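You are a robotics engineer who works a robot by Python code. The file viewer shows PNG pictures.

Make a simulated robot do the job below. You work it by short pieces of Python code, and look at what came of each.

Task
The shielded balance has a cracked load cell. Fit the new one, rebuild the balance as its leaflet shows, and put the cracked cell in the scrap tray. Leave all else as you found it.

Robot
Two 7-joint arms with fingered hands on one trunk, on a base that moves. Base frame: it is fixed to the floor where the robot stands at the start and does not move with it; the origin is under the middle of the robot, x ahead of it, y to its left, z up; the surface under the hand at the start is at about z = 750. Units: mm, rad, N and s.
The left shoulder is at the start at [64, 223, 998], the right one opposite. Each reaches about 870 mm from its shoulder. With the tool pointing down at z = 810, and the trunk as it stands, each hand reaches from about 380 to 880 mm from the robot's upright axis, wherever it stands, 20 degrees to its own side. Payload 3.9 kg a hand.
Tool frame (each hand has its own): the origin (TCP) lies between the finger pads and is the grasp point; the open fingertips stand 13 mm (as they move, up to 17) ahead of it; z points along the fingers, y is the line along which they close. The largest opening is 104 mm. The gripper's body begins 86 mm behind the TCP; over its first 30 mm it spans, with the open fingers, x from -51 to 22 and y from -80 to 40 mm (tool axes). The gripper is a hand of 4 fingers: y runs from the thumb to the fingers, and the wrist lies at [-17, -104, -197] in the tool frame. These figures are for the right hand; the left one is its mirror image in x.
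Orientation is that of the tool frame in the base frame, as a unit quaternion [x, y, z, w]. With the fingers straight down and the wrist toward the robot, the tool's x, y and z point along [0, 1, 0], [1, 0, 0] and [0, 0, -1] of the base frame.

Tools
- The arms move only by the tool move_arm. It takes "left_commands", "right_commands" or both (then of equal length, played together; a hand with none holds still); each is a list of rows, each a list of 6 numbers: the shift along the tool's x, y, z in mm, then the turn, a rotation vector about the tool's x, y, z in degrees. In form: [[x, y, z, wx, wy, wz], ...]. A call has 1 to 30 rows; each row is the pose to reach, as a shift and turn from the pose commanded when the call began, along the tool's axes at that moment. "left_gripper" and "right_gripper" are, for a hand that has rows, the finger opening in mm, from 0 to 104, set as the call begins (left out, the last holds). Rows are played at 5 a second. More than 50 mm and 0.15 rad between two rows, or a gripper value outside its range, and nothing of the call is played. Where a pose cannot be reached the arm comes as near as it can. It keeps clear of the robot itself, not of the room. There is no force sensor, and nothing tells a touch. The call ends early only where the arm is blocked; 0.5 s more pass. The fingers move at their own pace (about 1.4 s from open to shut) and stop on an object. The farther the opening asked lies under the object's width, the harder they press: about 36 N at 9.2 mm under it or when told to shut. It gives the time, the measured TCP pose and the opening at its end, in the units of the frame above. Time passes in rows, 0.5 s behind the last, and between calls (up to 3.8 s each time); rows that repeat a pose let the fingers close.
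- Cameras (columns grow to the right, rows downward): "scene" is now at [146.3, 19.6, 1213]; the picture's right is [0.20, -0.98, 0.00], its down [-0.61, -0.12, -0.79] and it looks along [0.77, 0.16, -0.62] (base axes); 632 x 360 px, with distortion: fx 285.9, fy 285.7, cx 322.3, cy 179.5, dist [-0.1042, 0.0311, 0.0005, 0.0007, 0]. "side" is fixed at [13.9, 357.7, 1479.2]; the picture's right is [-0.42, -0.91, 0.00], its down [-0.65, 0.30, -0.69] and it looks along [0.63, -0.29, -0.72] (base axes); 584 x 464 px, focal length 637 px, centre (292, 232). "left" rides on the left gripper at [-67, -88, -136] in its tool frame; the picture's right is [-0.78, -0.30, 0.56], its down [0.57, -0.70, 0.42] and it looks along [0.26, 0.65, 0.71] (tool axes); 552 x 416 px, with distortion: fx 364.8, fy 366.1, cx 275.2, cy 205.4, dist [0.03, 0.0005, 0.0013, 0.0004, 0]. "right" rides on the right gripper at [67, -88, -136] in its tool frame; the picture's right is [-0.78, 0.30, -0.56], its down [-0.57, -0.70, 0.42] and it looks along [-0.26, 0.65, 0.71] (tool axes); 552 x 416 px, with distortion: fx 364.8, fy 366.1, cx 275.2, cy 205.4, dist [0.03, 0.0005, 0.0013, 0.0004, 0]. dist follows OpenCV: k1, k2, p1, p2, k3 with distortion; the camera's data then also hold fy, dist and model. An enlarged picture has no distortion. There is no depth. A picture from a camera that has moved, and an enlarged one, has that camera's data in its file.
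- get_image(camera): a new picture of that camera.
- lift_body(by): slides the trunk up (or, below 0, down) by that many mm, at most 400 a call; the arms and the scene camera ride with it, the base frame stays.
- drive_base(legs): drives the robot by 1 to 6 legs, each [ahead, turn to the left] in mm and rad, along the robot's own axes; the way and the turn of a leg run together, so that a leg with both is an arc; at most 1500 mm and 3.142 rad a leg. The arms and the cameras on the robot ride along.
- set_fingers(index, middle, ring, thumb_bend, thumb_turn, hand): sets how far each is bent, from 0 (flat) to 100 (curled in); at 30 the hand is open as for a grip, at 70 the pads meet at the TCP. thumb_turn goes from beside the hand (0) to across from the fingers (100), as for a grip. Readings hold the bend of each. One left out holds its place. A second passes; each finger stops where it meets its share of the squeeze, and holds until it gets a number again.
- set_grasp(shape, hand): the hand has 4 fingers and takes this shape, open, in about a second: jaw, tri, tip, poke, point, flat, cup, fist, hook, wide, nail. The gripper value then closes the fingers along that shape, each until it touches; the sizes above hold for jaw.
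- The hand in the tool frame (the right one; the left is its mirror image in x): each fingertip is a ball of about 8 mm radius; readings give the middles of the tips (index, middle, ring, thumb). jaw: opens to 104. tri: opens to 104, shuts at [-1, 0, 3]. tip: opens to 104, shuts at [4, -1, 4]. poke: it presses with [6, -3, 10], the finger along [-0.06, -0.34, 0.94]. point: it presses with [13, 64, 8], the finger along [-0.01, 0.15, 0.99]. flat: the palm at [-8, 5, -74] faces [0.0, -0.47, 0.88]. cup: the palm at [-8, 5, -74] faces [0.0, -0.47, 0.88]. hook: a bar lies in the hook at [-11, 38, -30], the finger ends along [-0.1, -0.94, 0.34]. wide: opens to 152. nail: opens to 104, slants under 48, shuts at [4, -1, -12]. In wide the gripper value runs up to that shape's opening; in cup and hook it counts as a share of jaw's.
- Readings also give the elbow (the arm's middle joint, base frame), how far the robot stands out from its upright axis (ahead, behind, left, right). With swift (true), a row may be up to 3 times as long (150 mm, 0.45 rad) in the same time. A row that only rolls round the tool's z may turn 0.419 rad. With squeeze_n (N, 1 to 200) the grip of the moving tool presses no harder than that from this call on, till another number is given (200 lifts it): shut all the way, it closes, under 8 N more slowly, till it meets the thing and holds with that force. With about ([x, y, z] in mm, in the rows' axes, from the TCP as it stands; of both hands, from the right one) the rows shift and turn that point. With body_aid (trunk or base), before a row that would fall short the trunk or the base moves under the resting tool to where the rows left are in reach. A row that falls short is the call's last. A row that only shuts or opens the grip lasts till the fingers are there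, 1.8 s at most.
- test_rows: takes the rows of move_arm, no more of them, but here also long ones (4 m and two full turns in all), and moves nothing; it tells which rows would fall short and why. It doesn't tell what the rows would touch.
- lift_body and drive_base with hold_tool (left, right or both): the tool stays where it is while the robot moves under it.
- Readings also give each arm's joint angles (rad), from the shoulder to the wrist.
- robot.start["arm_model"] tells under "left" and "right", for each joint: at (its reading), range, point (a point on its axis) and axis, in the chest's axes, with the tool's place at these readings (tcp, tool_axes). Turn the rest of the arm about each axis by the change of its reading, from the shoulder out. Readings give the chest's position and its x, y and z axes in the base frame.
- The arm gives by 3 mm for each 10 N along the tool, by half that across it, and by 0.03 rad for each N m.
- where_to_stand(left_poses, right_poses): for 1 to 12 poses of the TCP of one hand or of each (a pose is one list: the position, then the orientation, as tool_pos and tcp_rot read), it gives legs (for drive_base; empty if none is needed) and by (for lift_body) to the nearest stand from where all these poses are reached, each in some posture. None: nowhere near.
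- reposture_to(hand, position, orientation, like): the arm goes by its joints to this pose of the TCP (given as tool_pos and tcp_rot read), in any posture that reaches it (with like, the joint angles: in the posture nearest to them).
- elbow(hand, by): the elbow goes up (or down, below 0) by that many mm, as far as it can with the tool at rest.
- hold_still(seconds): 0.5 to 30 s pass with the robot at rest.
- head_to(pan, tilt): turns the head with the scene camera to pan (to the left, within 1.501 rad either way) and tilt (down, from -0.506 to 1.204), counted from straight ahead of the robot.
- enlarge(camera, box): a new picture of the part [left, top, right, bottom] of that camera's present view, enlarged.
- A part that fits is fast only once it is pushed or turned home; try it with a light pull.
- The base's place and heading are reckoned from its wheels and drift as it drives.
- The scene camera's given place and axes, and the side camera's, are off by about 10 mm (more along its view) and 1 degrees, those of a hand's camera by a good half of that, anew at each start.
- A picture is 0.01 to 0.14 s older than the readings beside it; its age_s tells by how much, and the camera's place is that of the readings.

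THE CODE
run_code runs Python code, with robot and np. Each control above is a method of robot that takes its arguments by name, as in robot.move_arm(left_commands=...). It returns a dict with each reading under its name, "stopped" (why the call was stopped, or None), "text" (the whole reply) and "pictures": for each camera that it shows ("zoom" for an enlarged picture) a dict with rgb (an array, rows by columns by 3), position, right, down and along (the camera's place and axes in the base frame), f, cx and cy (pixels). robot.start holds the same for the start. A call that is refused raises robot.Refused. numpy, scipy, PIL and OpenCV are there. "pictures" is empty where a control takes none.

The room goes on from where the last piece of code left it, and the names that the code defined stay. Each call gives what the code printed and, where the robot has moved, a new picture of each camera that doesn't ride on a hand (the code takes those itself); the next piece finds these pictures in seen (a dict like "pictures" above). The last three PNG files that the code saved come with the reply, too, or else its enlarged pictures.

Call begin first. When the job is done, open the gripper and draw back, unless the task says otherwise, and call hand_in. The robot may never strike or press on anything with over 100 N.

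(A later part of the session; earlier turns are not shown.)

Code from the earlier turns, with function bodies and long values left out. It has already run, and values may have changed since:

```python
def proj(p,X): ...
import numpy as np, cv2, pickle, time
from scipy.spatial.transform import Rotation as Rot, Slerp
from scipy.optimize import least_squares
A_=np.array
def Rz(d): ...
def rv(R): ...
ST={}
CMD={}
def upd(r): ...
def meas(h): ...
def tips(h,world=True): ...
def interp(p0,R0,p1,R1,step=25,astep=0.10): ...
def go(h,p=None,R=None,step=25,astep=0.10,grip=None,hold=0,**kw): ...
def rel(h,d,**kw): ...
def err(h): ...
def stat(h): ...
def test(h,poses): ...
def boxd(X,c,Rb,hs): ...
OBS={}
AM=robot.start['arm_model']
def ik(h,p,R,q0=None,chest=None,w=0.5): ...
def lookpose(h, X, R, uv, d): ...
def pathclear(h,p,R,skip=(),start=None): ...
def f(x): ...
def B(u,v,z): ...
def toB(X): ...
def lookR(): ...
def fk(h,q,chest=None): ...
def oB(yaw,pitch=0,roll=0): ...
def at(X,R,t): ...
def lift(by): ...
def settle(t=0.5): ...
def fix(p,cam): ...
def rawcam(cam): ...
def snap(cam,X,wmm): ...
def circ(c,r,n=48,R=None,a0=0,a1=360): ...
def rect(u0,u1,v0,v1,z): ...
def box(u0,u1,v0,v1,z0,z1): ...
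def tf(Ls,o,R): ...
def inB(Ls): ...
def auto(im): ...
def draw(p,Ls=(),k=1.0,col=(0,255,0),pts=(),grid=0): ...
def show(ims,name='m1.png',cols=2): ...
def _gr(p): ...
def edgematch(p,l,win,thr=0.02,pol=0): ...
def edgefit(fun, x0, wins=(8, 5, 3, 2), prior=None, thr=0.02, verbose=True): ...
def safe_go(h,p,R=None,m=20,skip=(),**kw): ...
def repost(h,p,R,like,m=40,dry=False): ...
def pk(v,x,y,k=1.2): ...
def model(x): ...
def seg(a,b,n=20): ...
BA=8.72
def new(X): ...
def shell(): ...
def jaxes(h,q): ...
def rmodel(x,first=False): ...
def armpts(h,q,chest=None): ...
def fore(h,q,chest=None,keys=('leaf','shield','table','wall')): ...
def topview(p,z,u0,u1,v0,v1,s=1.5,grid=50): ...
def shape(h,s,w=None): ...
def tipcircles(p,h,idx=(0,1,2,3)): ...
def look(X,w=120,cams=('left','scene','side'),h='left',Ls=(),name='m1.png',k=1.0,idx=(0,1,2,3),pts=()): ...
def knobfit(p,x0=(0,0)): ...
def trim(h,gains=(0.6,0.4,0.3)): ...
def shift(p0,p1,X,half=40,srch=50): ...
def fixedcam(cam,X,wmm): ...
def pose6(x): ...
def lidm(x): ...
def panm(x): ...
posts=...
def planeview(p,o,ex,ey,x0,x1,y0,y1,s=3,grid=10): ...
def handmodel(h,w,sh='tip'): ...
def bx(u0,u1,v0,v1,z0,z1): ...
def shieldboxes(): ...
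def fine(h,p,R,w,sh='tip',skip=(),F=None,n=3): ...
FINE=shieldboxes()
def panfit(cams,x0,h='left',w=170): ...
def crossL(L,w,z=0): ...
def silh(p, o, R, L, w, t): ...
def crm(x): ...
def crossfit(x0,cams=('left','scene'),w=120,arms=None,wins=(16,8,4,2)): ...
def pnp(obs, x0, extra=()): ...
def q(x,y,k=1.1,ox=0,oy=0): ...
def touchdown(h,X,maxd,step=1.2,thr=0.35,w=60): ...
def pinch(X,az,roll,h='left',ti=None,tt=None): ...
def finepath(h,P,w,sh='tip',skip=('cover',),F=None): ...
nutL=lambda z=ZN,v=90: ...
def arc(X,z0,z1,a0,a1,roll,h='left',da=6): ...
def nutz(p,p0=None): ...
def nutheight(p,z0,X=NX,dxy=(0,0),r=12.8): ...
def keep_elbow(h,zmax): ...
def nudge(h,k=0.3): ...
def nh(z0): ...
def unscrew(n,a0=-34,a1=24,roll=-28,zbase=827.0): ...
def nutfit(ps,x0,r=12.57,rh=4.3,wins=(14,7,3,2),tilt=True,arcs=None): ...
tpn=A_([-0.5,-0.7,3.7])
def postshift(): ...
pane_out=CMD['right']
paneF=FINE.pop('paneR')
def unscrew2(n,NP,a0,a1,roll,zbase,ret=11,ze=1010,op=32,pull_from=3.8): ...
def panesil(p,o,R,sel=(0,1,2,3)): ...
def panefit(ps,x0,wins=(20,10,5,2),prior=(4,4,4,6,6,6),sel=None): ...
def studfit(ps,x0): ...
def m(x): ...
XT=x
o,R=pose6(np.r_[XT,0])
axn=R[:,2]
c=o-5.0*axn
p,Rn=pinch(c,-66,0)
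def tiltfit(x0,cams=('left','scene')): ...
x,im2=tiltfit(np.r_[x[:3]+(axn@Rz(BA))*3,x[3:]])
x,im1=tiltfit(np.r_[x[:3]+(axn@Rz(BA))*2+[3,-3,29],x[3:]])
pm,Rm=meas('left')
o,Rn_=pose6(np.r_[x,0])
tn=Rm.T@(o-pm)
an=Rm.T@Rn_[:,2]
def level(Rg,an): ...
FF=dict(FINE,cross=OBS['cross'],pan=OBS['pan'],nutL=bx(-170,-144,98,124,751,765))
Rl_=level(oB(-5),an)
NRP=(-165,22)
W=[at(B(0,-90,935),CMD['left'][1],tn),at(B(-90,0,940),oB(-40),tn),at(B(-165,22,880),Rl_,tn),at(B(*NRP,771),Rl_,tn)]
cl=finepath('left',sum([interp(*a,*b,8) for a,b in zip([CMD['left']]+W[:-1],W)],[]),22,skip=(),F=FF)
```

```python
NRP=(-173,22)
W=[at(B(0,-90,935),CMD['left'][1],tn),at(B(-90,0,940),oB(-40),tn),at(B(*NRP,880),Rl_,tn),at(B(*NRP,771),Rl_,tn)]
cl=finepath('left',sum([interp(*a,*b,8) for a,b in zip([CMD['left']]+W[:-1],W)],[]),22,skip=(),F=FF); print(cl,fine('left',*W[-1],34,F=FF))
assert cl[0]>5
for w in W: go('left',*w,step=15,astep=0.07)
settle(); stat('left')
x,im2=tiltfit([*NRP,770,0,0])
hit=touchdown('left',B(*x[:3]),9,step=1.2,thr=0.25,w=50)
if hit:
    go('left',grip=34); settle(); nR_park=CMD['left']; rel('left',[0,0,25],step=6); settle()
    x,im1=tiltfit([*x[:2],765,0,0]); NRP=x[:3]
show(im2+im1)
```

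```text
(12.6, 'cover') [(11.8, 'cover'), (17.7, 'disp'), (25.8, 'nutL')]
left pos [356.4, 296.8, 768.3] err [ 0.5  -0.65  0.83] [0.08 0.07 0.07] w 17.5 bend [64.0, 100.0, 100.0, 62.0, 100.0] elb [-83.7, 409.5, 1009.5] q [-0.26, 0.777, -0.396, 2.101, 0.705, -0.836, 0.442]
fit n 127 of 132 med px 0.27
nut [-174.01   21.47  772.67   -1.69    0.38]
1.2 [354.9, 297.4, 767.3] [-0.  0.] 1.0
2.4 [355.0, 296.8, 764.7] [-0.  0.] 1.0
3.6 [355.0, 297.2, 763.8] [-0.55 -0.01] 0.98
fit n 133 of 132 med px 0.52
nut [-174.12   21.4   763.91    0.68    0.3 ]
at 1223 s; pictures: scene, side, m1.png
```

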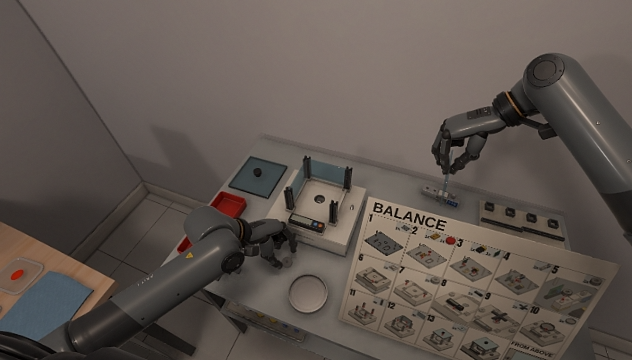

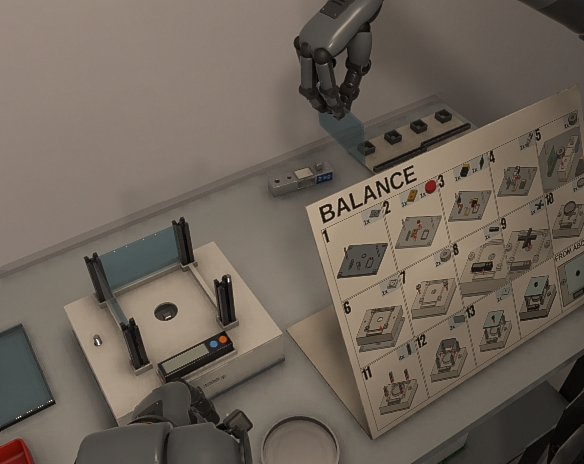

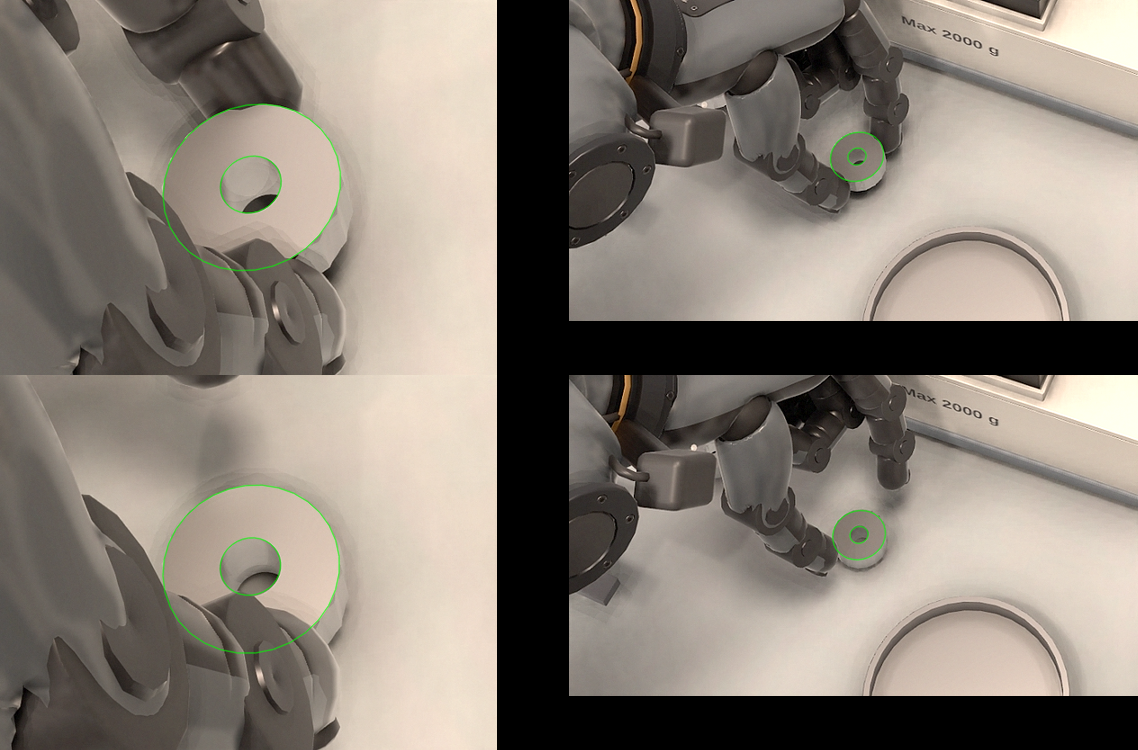

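```python
go('left',CMD['left'][0]+Rz(BA)@[-5,30,110]); keep_elbow('left',1020)
R=oB(-75,12); p=lookpose('left',B(0,-58,910),R,(400,200),330); print(toB(p))
safe_go('left',B(-110,150,960),oB(-50),m=15); safe_go('left',p,R,m=15); stat('left')
go('right',grip=0,squeeze_n=20)
go('right',pane_out[0]+[0,0,14],step=15); settle(); stat('right')
def panesil(p,o,R,sel=(0,1,2,3)):
    out=[]
    E=[((-48,35),(-14,35),(0,1)),((-54,-30),(-54,30),(-1,0)),((-48,-35),(48,-35),(0,-1)),((54,-30),(54,0),(1,0)),((54,0),(54,30),(1,0)),((20,35),(48,35),(0,1))]
    c=R.T@(p['position']-o); sv=np.sign(c[1])
    for k in sel:
        a,b,n=E[k]; vis=(c[[0,2]]-A_(a))@A_(n)>0; y=-sv*1.5 if vis else sv*1.5
        out.append(seg((a[0],y,a[1]),(b[0],y,b[1]),16)@R.T+o)
    return out
pm,Rm=meas('right'); c0=toB(pm+Rm@tpn)+[0,0,-25]
ps=[snap(c,B(*c0)+[0,0,-15],190) for c in('right','left','side','scene')]
x0=np.r_[c0+[0,-3,1],-6,1,-4]
show([draw(p_,tf(box(-54,54,-1.5,1.5,-35,35),*pose6(x0)),1.1) for p_ in ps])
```

```text
[  38.05   70.34 1033.37]
left pos [555.2, 371.5, 1033.4] err [-1.25 -1.54  0.03] [ 0.17 -0.04 -0.16] w 31.6 bend [57.0, 93.0, 95.0, 58.0, 100.0] elb [178.6, 448.7, 1102.7] q [0.775, 0.761, -0.208, 1.405, 1.641, -1.58, -0.941]
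right pos [537.1, 240.9, 986.1] err [-1.11  0.48  0.37] [-0.06 -0.07  0.25] w 0.0 bend [70.0, 71.0, 100.0, 70.0, 100.0] elb [404.9, -146.0, 1118.1] q [1.091, 0.349, -0.773, 1.358, 1.428, -1.339, -0.435]
at 1235 s; pictures: scene, side, m1.png
```

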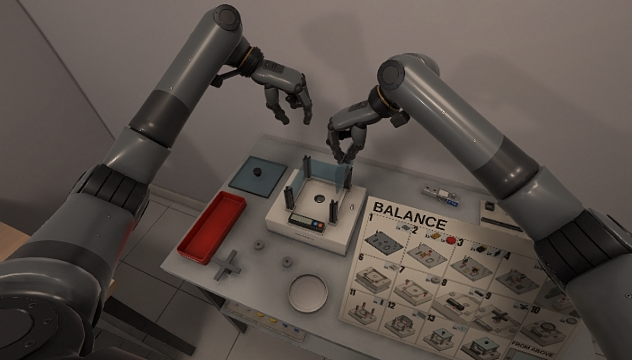

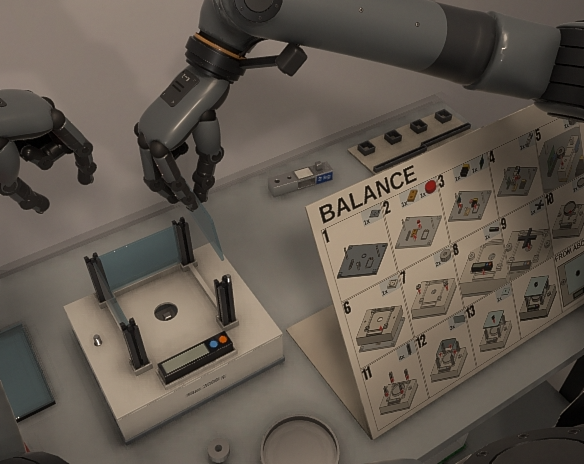

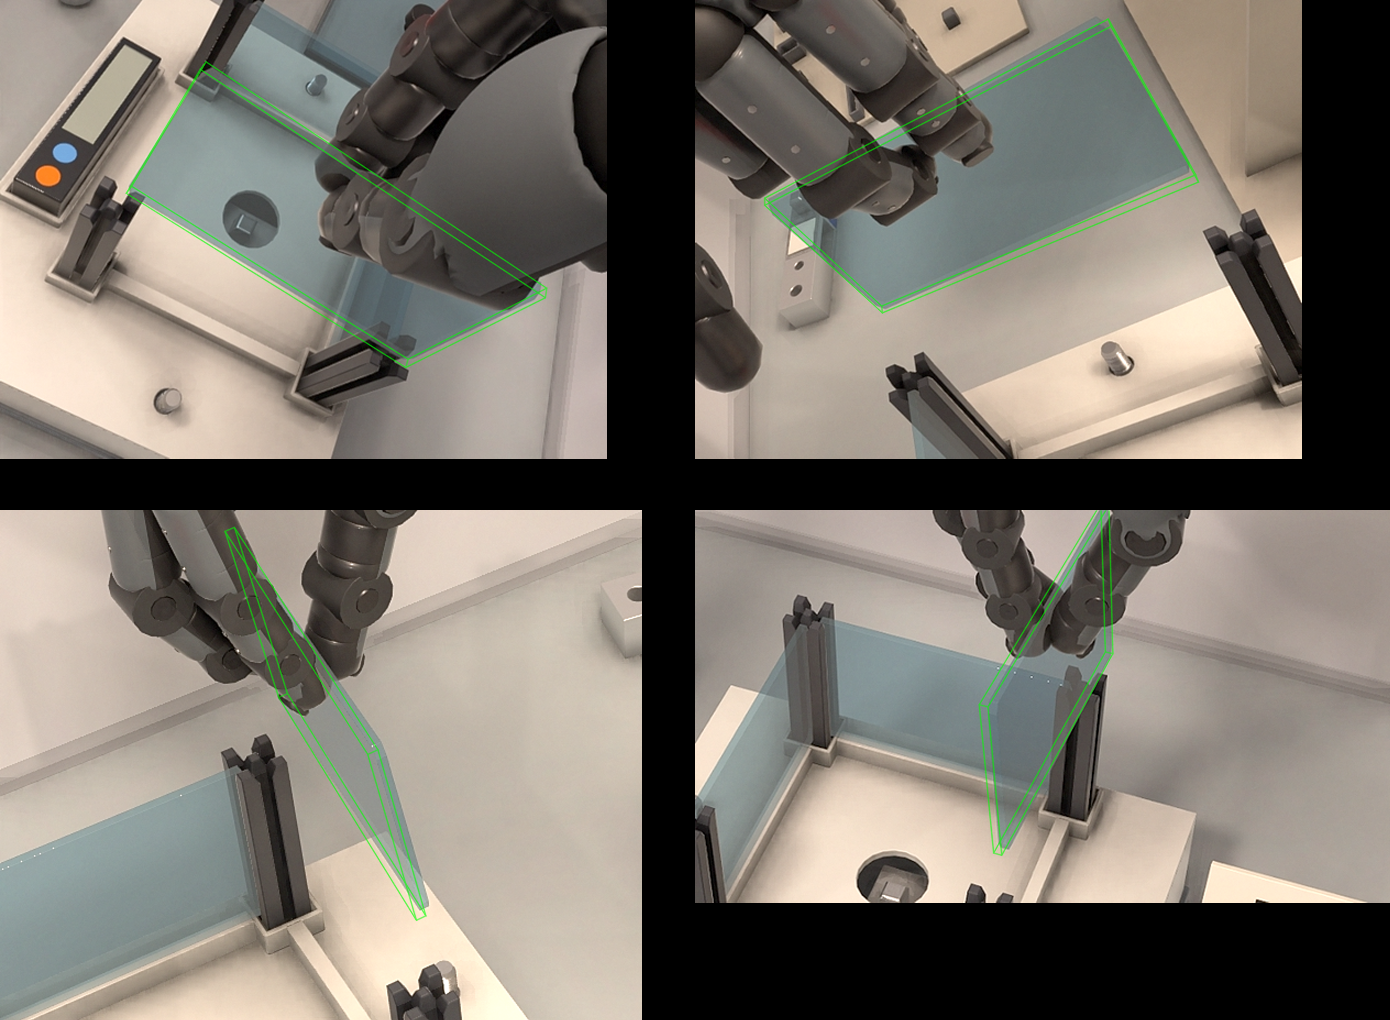

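```python
SEL=dict(right=(0,1,2,3),left=(0,1,2,3),side=(1,2),scene=(1,2))
x,M_=panefit(ps,x0,wins=(12,6,3,2),sel=SEL)
def steer(h,x,xt,**kw):
    # move the hand so that the held part goes from pose x to pose xt
    o,R=pose6(x); ot,Rt=pose6(xt); D=Rt@R.T; p,Rc=CMD[h]
    return go(h,ot+D@(p-o),D@Rc,**kw)
def panelook(x0,cams=('right','left','side','scene'),sel=None,wins=(12,6,3,2)):
    ps=[snap(c,B(*x0[:3])+[0,0,-20],170) for c in cams]; x,M_=panefit(ps,x0,wins=wins,sel=sel or SEL)
    show([draw(p,[l for q_,l in M_ if q_ is p]+inB(posts[:16]),1.1) for p in ps]); return x
xt=A_([0,-58,896+35+6,0,0,0.])
steer('right',x,xt,step=6,astep=0.04); settle(); stat('right'); print(fore('right',ST['right_joint angles']))
x=panelook(xt)
```

```text
fit n 156 of 204 med px 0.42
pane [ -0.95 -61.95 958.66  -5.87   1.99  -2.82]
right pos [537.2, 241.6, 965.2] err [-0.71  0.04  0.85] [ 0.08  0.02 -0.1 ] w 0.0 bend [70.0, 71.0, 100.0, 70.0, 100.0] elb [399.7, -158.6, 1099.5] q [1.012, 0.354, -0.75, 1.377, 1.443, -1.26, -0.564]
(59, 'leaf')
fit n 183 of 204 med px 0.39
pane [  0.43 -56.87 937.79   0.04  -0.13   0.03]
at 1236 s; pictures: scene, side, m1.png
```

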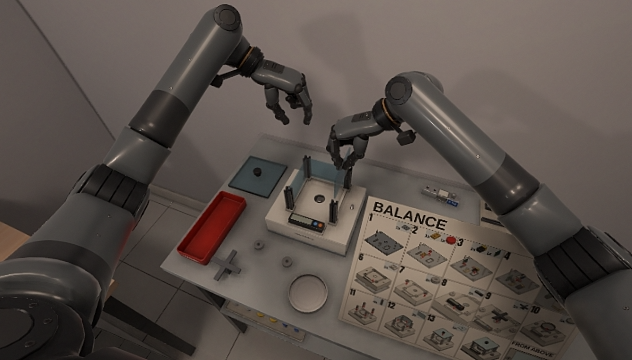

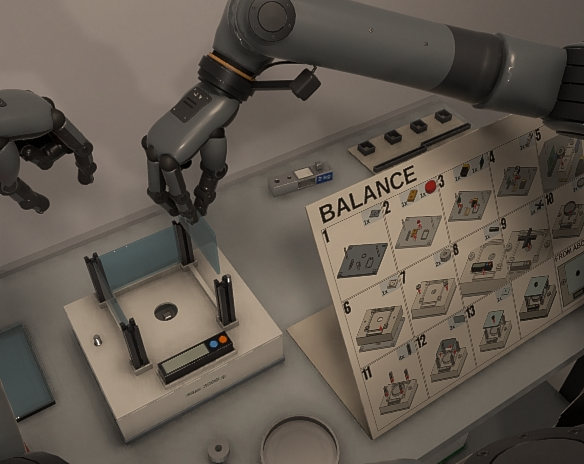

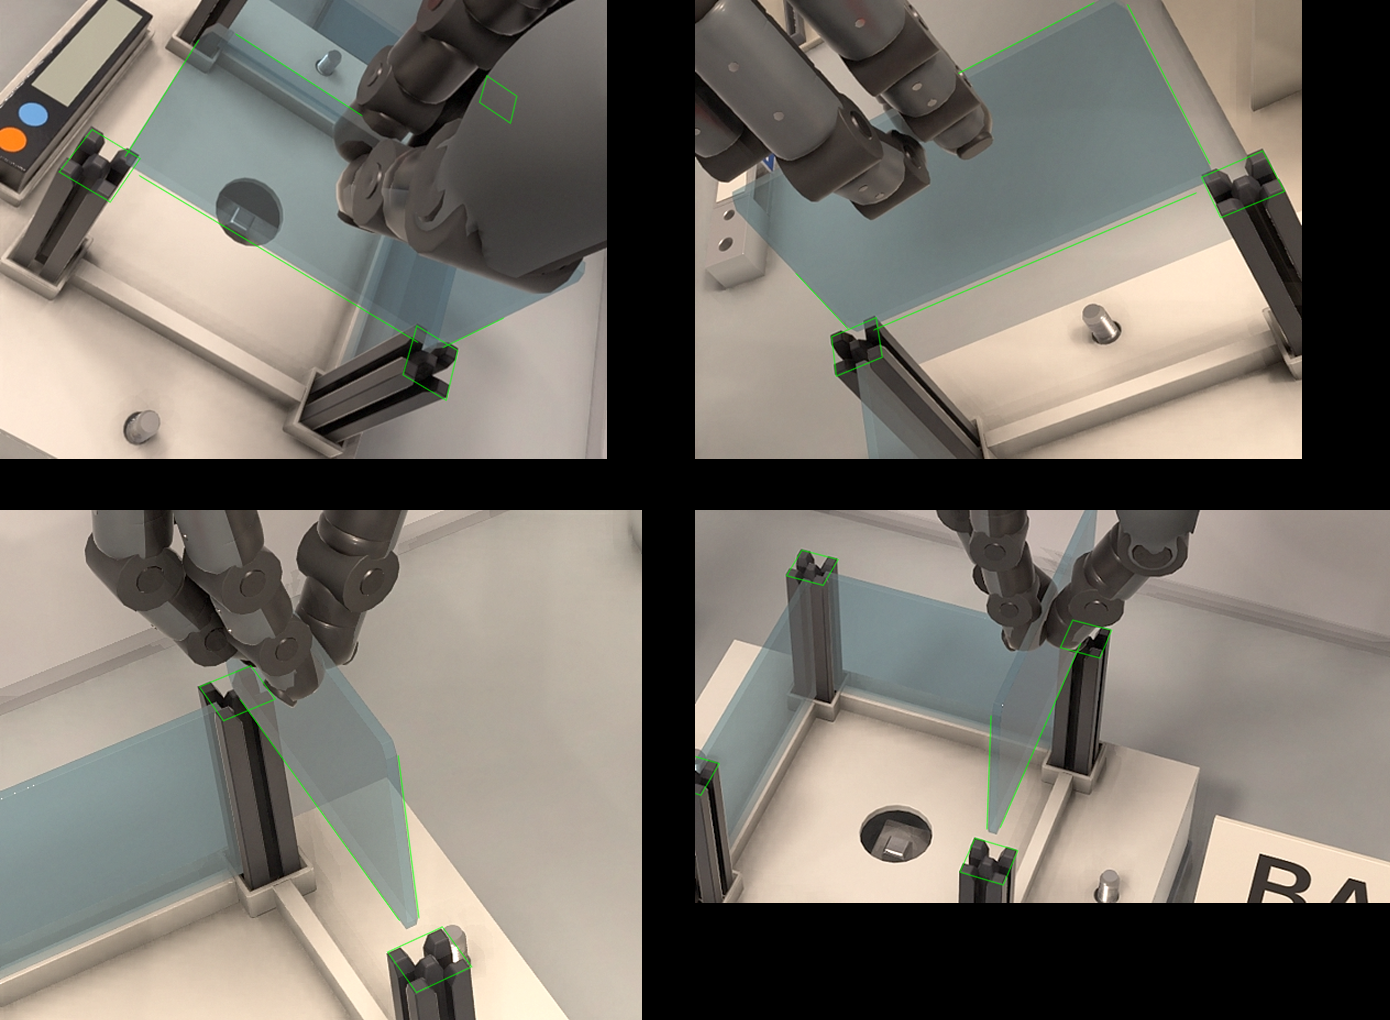

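```python
xt=A_([0,-58,896+35+1,0,0,0.]); steer('right',x,xt,step=2); rel('right',[0,0,-11],step=2); settle(); stat('right')
x=panelook(A_([0,-58,921,0,0,0.]))
```

```text
right pos [537.0, 241.5, 947.5] err [-0.71  1.09 -0.06] [ 0.15 -0.1   0.05] w 0.0 bend [70.0, 71.0, 100.0, 70.0, 100.0] elb [394.0, -160.9, 1091.9] q [0.988, 0.347, -0.763, 1.365, 1.431, -1.239, -0.586]
fit n 188 of 204 med px 0.31
pane [ -0.17 -57.6  921.73   0.22   0.29  -0.03]
at 1239 s; pictures: scene, side, m1.png
```

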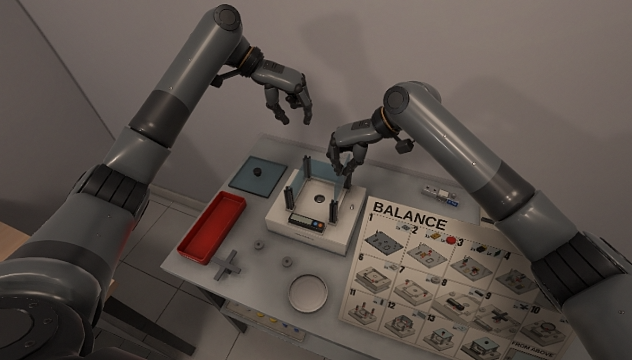

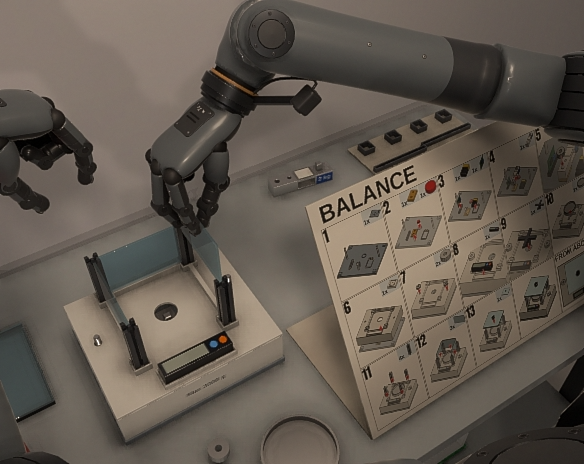

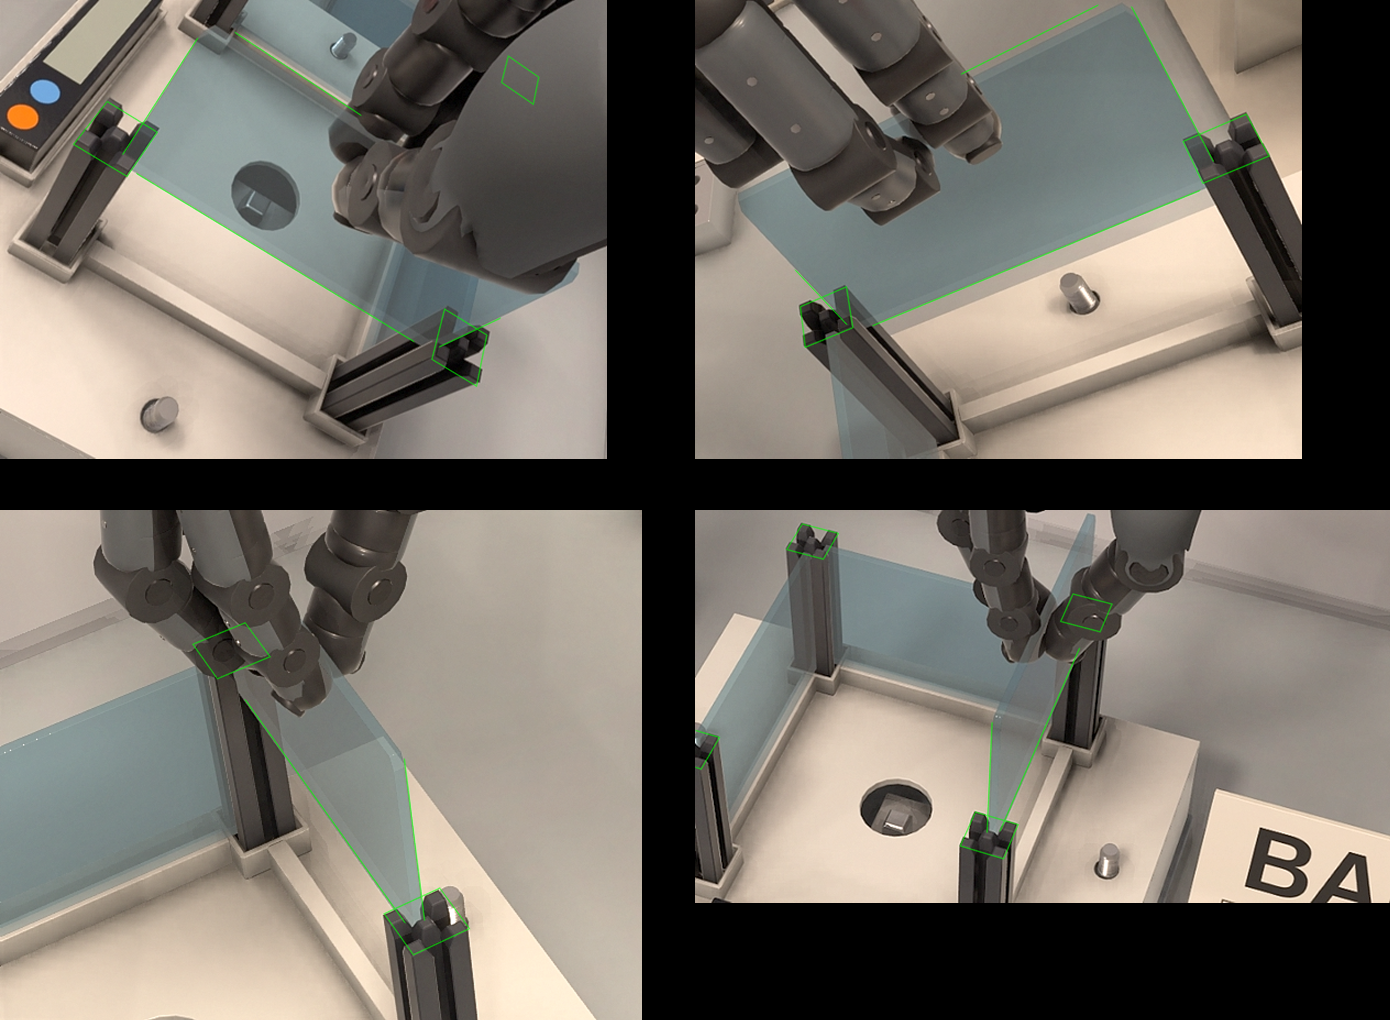

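```python
q_,e=ik('right',CMD['right'][0]+[0,0,-62],CMD['right'][1]); print(fore('right',q_),fine('right',CMD['right'][0]+[0,0,-62],CMD['right'][1],22,'tri'))
if fore('right',q_)[0]<22:
    upd(robot.elbow(hand='right',by=30)); stat('right'); q_,e=ik('right',CMD['right'][0]+[0,0,-62],CMD['right'][1]); print(fore('right',q_))
rel('right',[0,-0.3,-30],step=4); settle(); print(err('right'),fore('right',ST['right_joint angles']))
rel('right',[0,0,-28],step=4); settle(); print(err('right'),fore('right',ST['right_joint angles']))
hit=touchdown('right',B(-50,-58,893),7,step=1.5,thr=0.4,w=60)
go('right',grip=26); settle(); rel('right',[0,0,60],step=8); settle()
ps=[snap(c,B(0,-58,860),170) for c in('right','left','side','scene')]
show([draw(p,inB(posts[:16]+box(-54,54,-59.5,-56.5,824,894)),1.1) for p in ps])
```

```text
(20, 'leaf') [(17.5, 'post1-1'), (21.6, 'paneB'), (26.6, 'leaf')]
right pos [537.0, 241.6, 947.7] err [-0.71  1.19  0.14] [ 0.15 -0.11  0.16] w 0.0 bend [70.0, 71.0, 100.0, 70.0, 100.0] elb [410.5, -170.1, 1121.5] q [1.079, 0.436, -0.918, 1.368, 1.585, -1.121, -0.581]
(35, 'leaf')
(array([-0.51, -0.51, -0.86]), array([ 0.13,  0.01, -0.06])) (52, 'leaf')
(array([ 0.69,  1.69, -0.66]), array([0.14, 0.  , 0.17])) (36, 'leaf')
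1.5 [537.8, 241.1, 888.4] [ 0.65 -0.32] 0.97
at 1251 s; pictures: scene, side, m1.png
```

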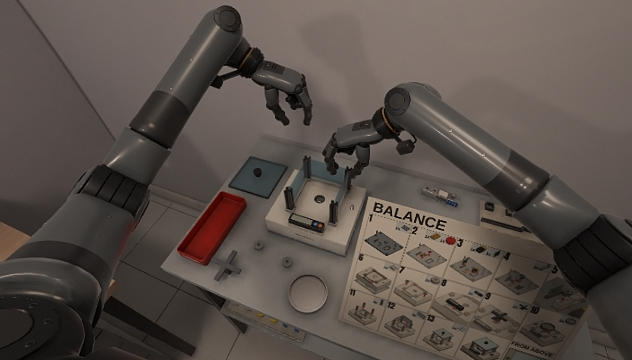

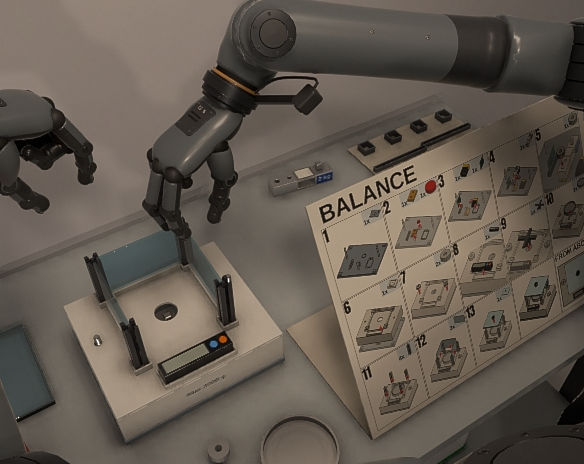

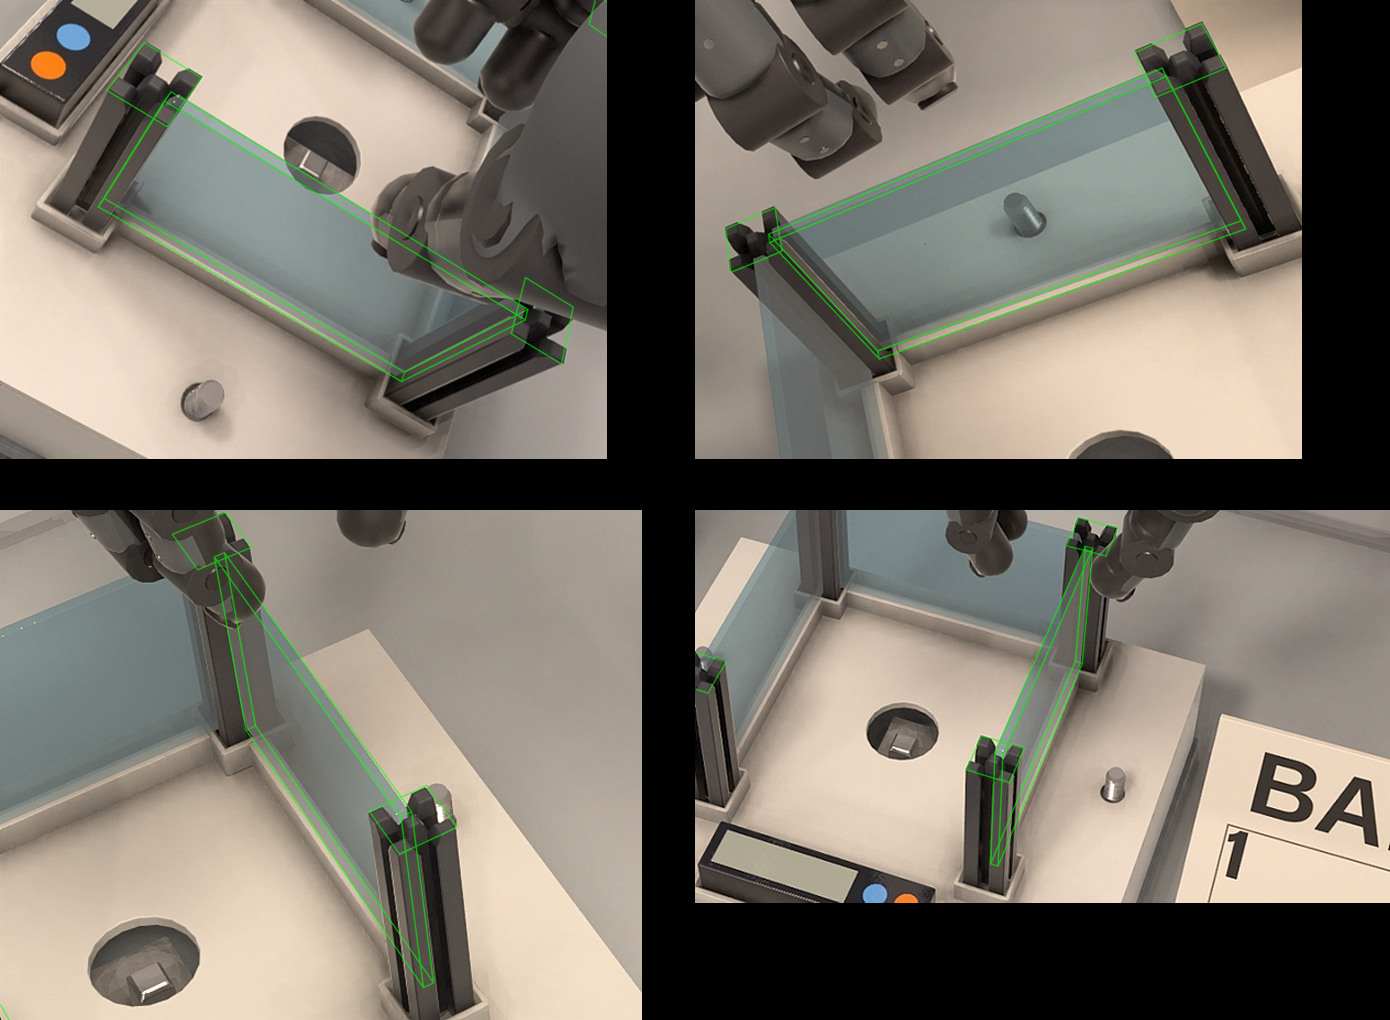

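```python
FINE['paneR']=paneF
safe_go('left',B(-70,190,1000),oB(-40),m=15)
rel('right',[0,0,40])
R=oB(15,-10); p=lookpose('right',B(172,-317,765),R,(170,190),340); print(toB(p),pathclear('right',p,R))
q_,e=ik('right',p,R); print(q_,e,fore('right',q_))
safe_go('right',B(60,-260,1010),oB(45),m=15); safe_go('right',p,R,m=15); settle(); stat('right'); print(fore('right',ST['right_joint angles']))
k1=snap('right',B(172,-317,765),150); k2=snap('side',B(172,-317,765),150); k3=snap('scene',B(172,-317,765),150)
show([draw(v,[],1.3) for v in(k1,k2,k3)])
```

```text
[ 111.99 -397.    924.8 ] (38.94025976174359, 'wall')
[ 0.74  0.92 -0.72  1.6   0.93 -1.22  0.52] 0.0034255026390442676 (56, 'leaf')
right pos [700.0, -76.5, 924.8] err [-0.39  1.19  0.  ] [-0.06 -0.31  0.13] w 26.2 bend [60.0, 60.0, 95.0, 60.0, 100.0] elb [372.2, -345.4, 1138.8] q [0.826, 1.011, -0.874, 1.618, 1.007, -1.133, 0.592]
(68, 'leaf')
at 1258 s; pictures: scene, side, m1.png
```

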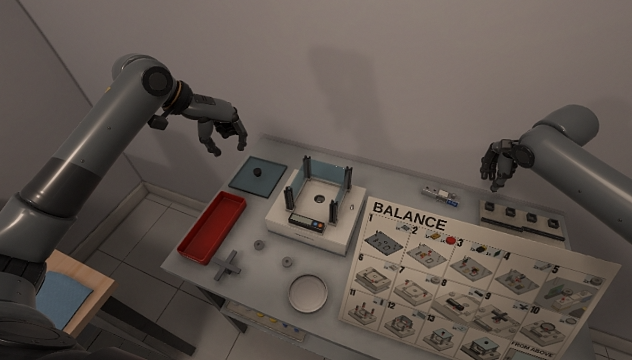

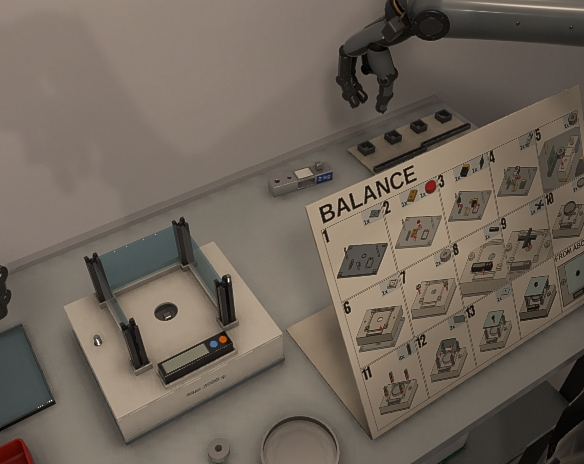

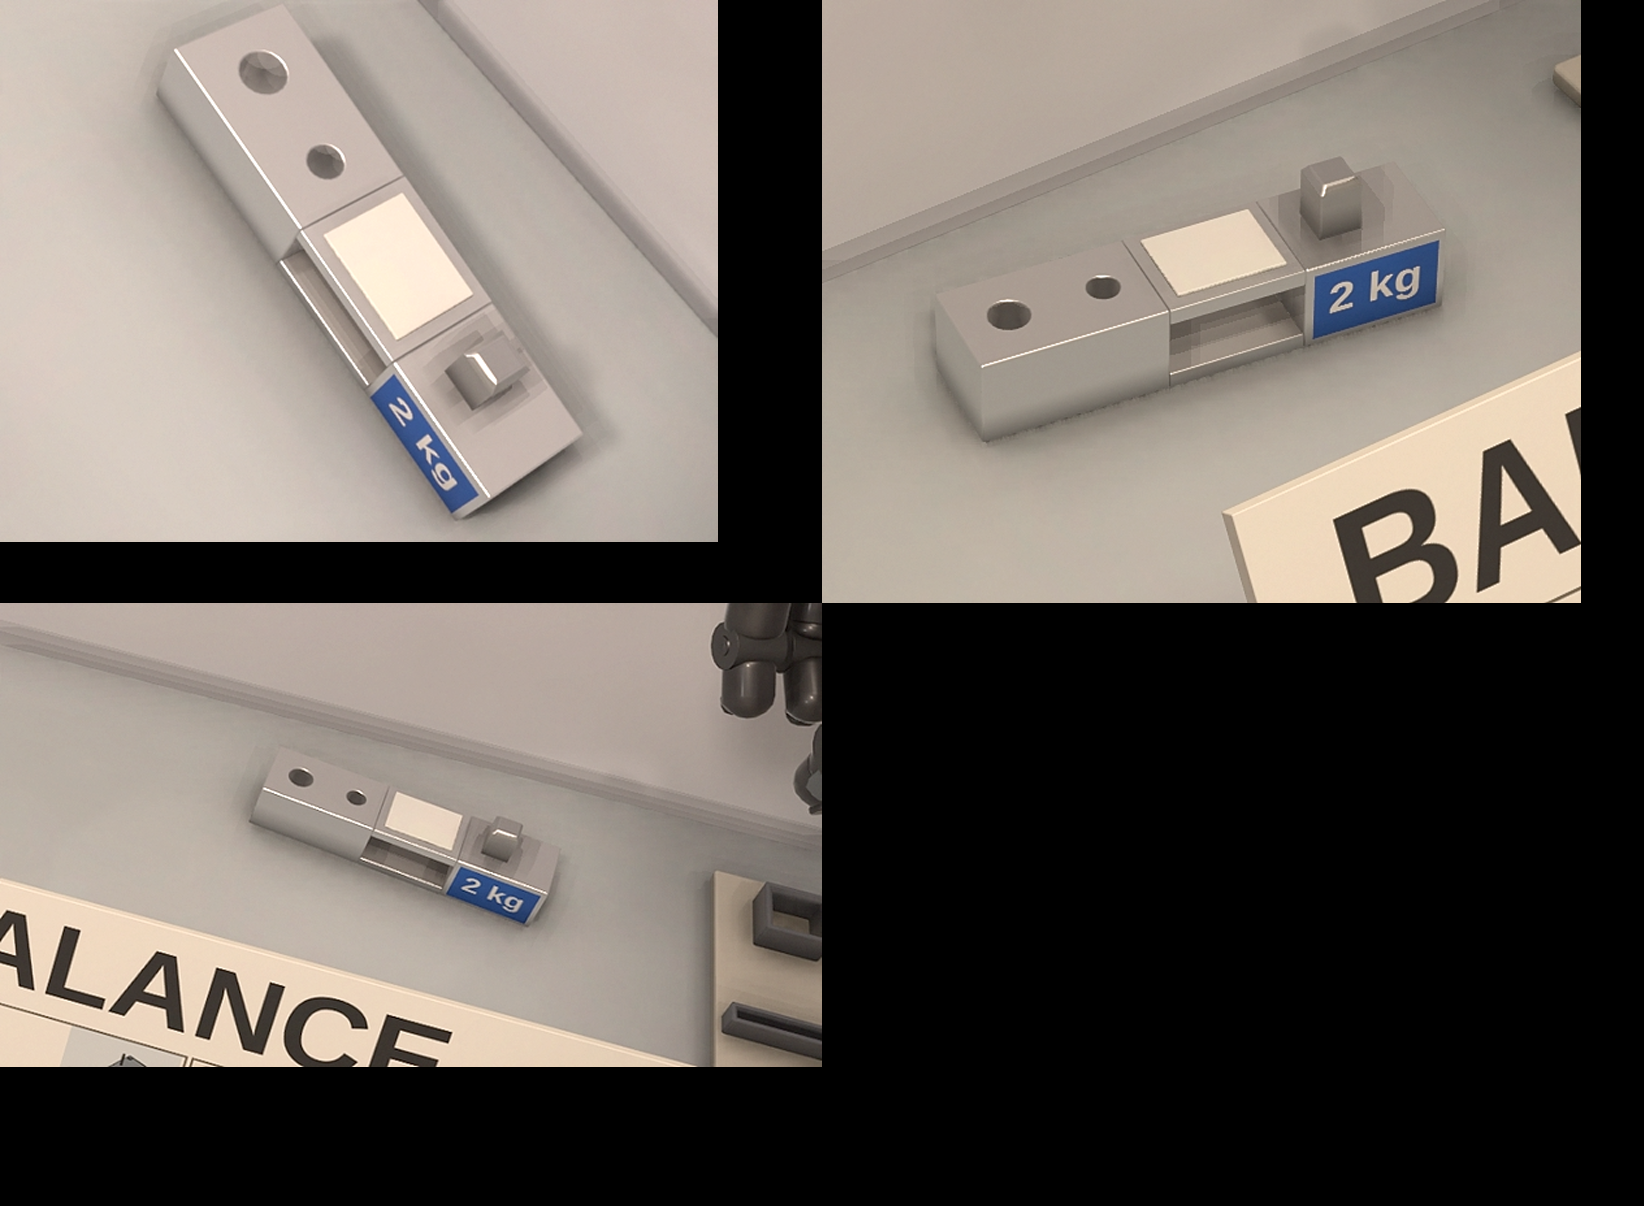

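```python
K=1.3
def a_(x,y): return q(x,y,K)
def b_(x,y): return q(x,y,K,822)
def c_(x,y): return q(x,y,K,0,603)
# e: e1,e2,w,H,h1,h2,w1,w2,peg
HL=lambda e:(-e[0],-e[2],0); HF=lambda e:(-e[0],e[2],0); PL=lambda e:(e[1],-e[2],0); PFr=lambda e:(e[1],e[2],0)
BH=lambda e:(-e[4],0,0); SH=lambda e:(-e[5],0,0); W1=lambda e:(-e[6],-e[2],0); W2=lambda e:(-e[7],-e[2],0); PG=lambda e:(0,0,e[8])
ob=[(k1,HL,a_(176,49)),(k1,HF,a_(283,4)),(k1,PL,a_(490,498)),(k1,PFr,a_(582,434)),(k1,BH,a_(263,71)),(k1,SH,a_(325,161)),(k1,W1,a_(303,230)),(k1,W2,a_(394,362)),(k1,lambda e:(-e[0],-e[2],-e[3]),a_(158,92)),(k1,lambda e:(e[1],-e[2],-e[3]),a_(458,519)),(k1,PG,a_(494,353)),
(k2,HL,b_(981,366)),(k2,HF,b_(935,291)),(k2,PL,b_(1445,230)),(k2,PFr,b_(1394,163)),(k2,BH,b_(1009,314)),(k2,SH,b_(1103,286)),(k2,W1,b_(1170,311)),(k2,W2,b_(1305,271)),(k2,lambda e:(-e[0],-e[2],-e[3]),b_(987,440)),(k2,PG,b_(1327,170))]
def f(x):
    o,R=pose6(np.r_[x[:3],0,0,x[3]]); e=x[4:13]
    return np.r_[np.concatenate([proj(p,o+R@A_(X(e),float))+(x[13:15] if p is k2 else 0)-A_(uv) for p,X,uv in ob]),x[13:15]/3]
s=least_squares(f,[170,-355,773,-98,92,17,12,22,80,58,46,15,14,0,0]); print(s.x,np.abs(s.fun).max())
CE=s.x[4:13]; XNEW=np.r_[s.x[:3],0,0,s.x[3]]
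def cellL(e=None):
    e=CE if e is None else e
    return box(-e[0],e[1],-e[2],e[2],-e[3],0)+[circ((-e[4],0,0),5,20),circ((-e[5],0,0),4,20)]+box(-5,5,-5,5,0,e[8])
show([draw(v,tf(cellL(),*pose6(XNEW)),1.1) for v in(k1,k2,k3)])
```

```text
[ 172.03 -348.72  772.61  -98.31   86.07   23.14   12.64   20.98   74.7    52.66   42.43   10.46   14.48   -0.12   -0.65] 2.3128777946900243
at 1258 s; pictures: m1.png
```

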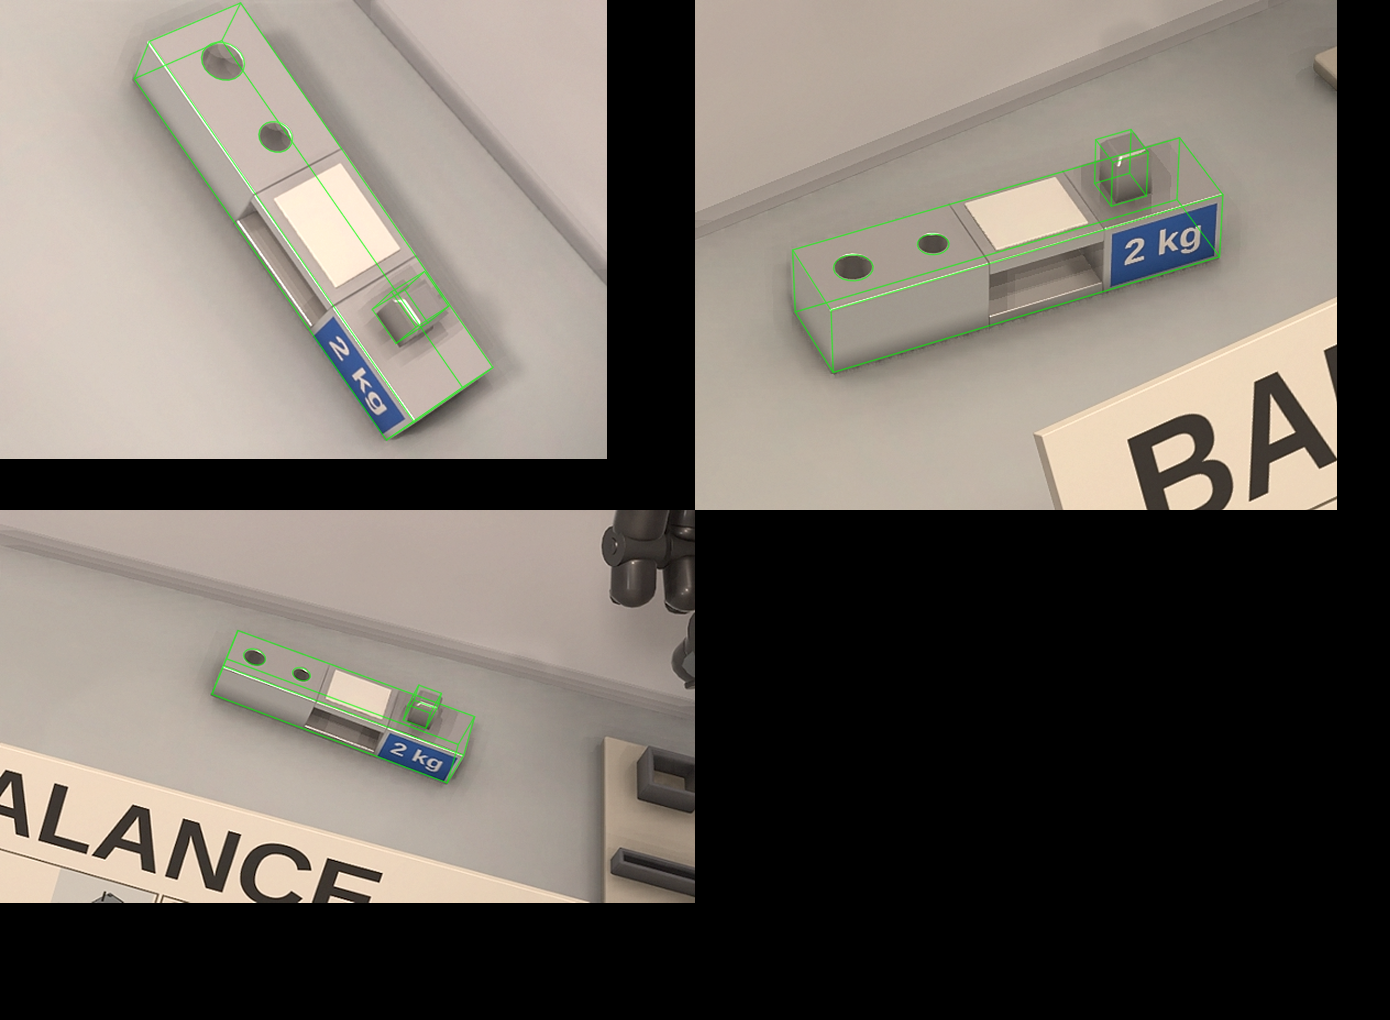

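```python
def ikup(h,p,R,q0=None,want=40):
    # posture near the present one whose forearm keeps clear
    q0=A_(ST[h+'_joint angles'] if q0 is None else q0,float); rg=A_(AM[h]['range']); lo,hi=rg[:,0]+0.03,rg[:,1]-0.03
    def f(q):
        a,b,_=fk(h,q); X,r=armpts(h,q); c=(boxd(X,*OBS['leaf'])-r).min()
        return np.r_[a-p,200*rv(b@R.T),0.5*(q-q0),0.1*max(0,want-c)]
    s=least_squares(f,np.clip(q0,lo+1e-4,hi-1e-4),bounds=(lo,hi),max_nfev=80); return s.x,np.linalg.norm(s.fun[:6])
tcell=A_([-0.8,-0.7,3.7])
o,Rc_=pose6(XNEW); Xg=o+Rc_@[-55,0,-7]
pN,RN=at(Xg,oB(XNEW[5]+90),tcell); print(toB(Xg))
FF=dict(FINE,wall=OBS['wall'],cross=OBS['cross'],pan=OBS['pan'],nutL=bx(-170,-144,98,124,751,765),nutR=bx(-187,-161,8,34,751,765))
print(fine('right',pN,RN,42,'tri',F=FF))
for dz in(100,50,0):
    q_,e=ik('right',pN+[0,0,dz],RN); q2,e2=ikup('right',pN+[0,0,dz],RN); print(dz,round(e,1),fore('right',q_),toB(fk('right',q_)[2][3]),'|',round(e2,1),fore('right',q2),toB(fk('right',q2)[2][3]),q2)
STG=(-258,47,8)
pS,RS=at(B(STG[0],STG[1],765.3),oB(STG[2]+90),tcell); print(fine('right',pS,RS,36,'tri',F=FF))
q_,e=ik('right',pS,RS); print(e,q_,fore('right',q_)); q2,e2=ikup('right',pS,RS); print(e2,q2,fore('right',q2),toB(fk('right',q2)[2][3]))
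print(test('right',[(pN+[0,0,100],RN),(pN,RN)])); print(test('right',[(B(-20,-50,1000),oB(80)),(B(-220,40,960),RS),(pS,RS)]))
```

```text
[ 179.98 -294.29  765.61]
[(-2.3, 'wall'), (113.9, 'cover'), (123.8, 'post1-1')]
100 0.0 (7, 'leaf') [-210.46 -495.66 1097.13] | 0.0 (40, 'leaf') [-188.13 -507.06 1162.03] [ 1.19  0.7  -1.48  1.25  0.77 -0.95  1.4 ]
50 0.0 (-25, 'leaf') [-215.75 -479.   1080.5 ] | 0.0 (38, 'leaf') [-167.56 -451.72 1217.4 ] [ 1.49  0.56 -2.18  1.16  1.02 -0.59  1.76]
0 0.0 (-41, 'leaf') [-219.9  -453.81 1067.3 ] | 0.2 (15, 'leaf') [-168.91 -399.67 1198.01] [ 1.51  0.35 -2.54  0.99  1.17 -0.37  1.94]
[(6.9, 'cross'), (14.3, 'pan'), (51.3, 'nutR')]
0.0012134518553708852 [ 0.82  0.18 -1.49  1.62  0.78 -0.8   0.04] (65, 'leaf')
0.0012133920933301017 [ 0.82  0.18 -1.49  1.62  0.78 -0.8   0.04] (65, 'leaf') [-252.43 -398.54 1026.82]
every row is in reach
right fingertips at the last pose, as now bent (base frame): [[774.0, 45.0, 766.0], [774.0, 25.0, 766.0], [746.0, 5.0, 824.0], [731.0, 35.0, 767.0]]
every row is in reach
right fingertips at the last pose, as now bent (base frame): [[252.0, 324.0, 765.0], [271.0, 329.0, 765.0], [297.0, 308.0, 823.0], [273.0, 285.0, 766.0]]
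at 1258 s; pictures: scene, side
```

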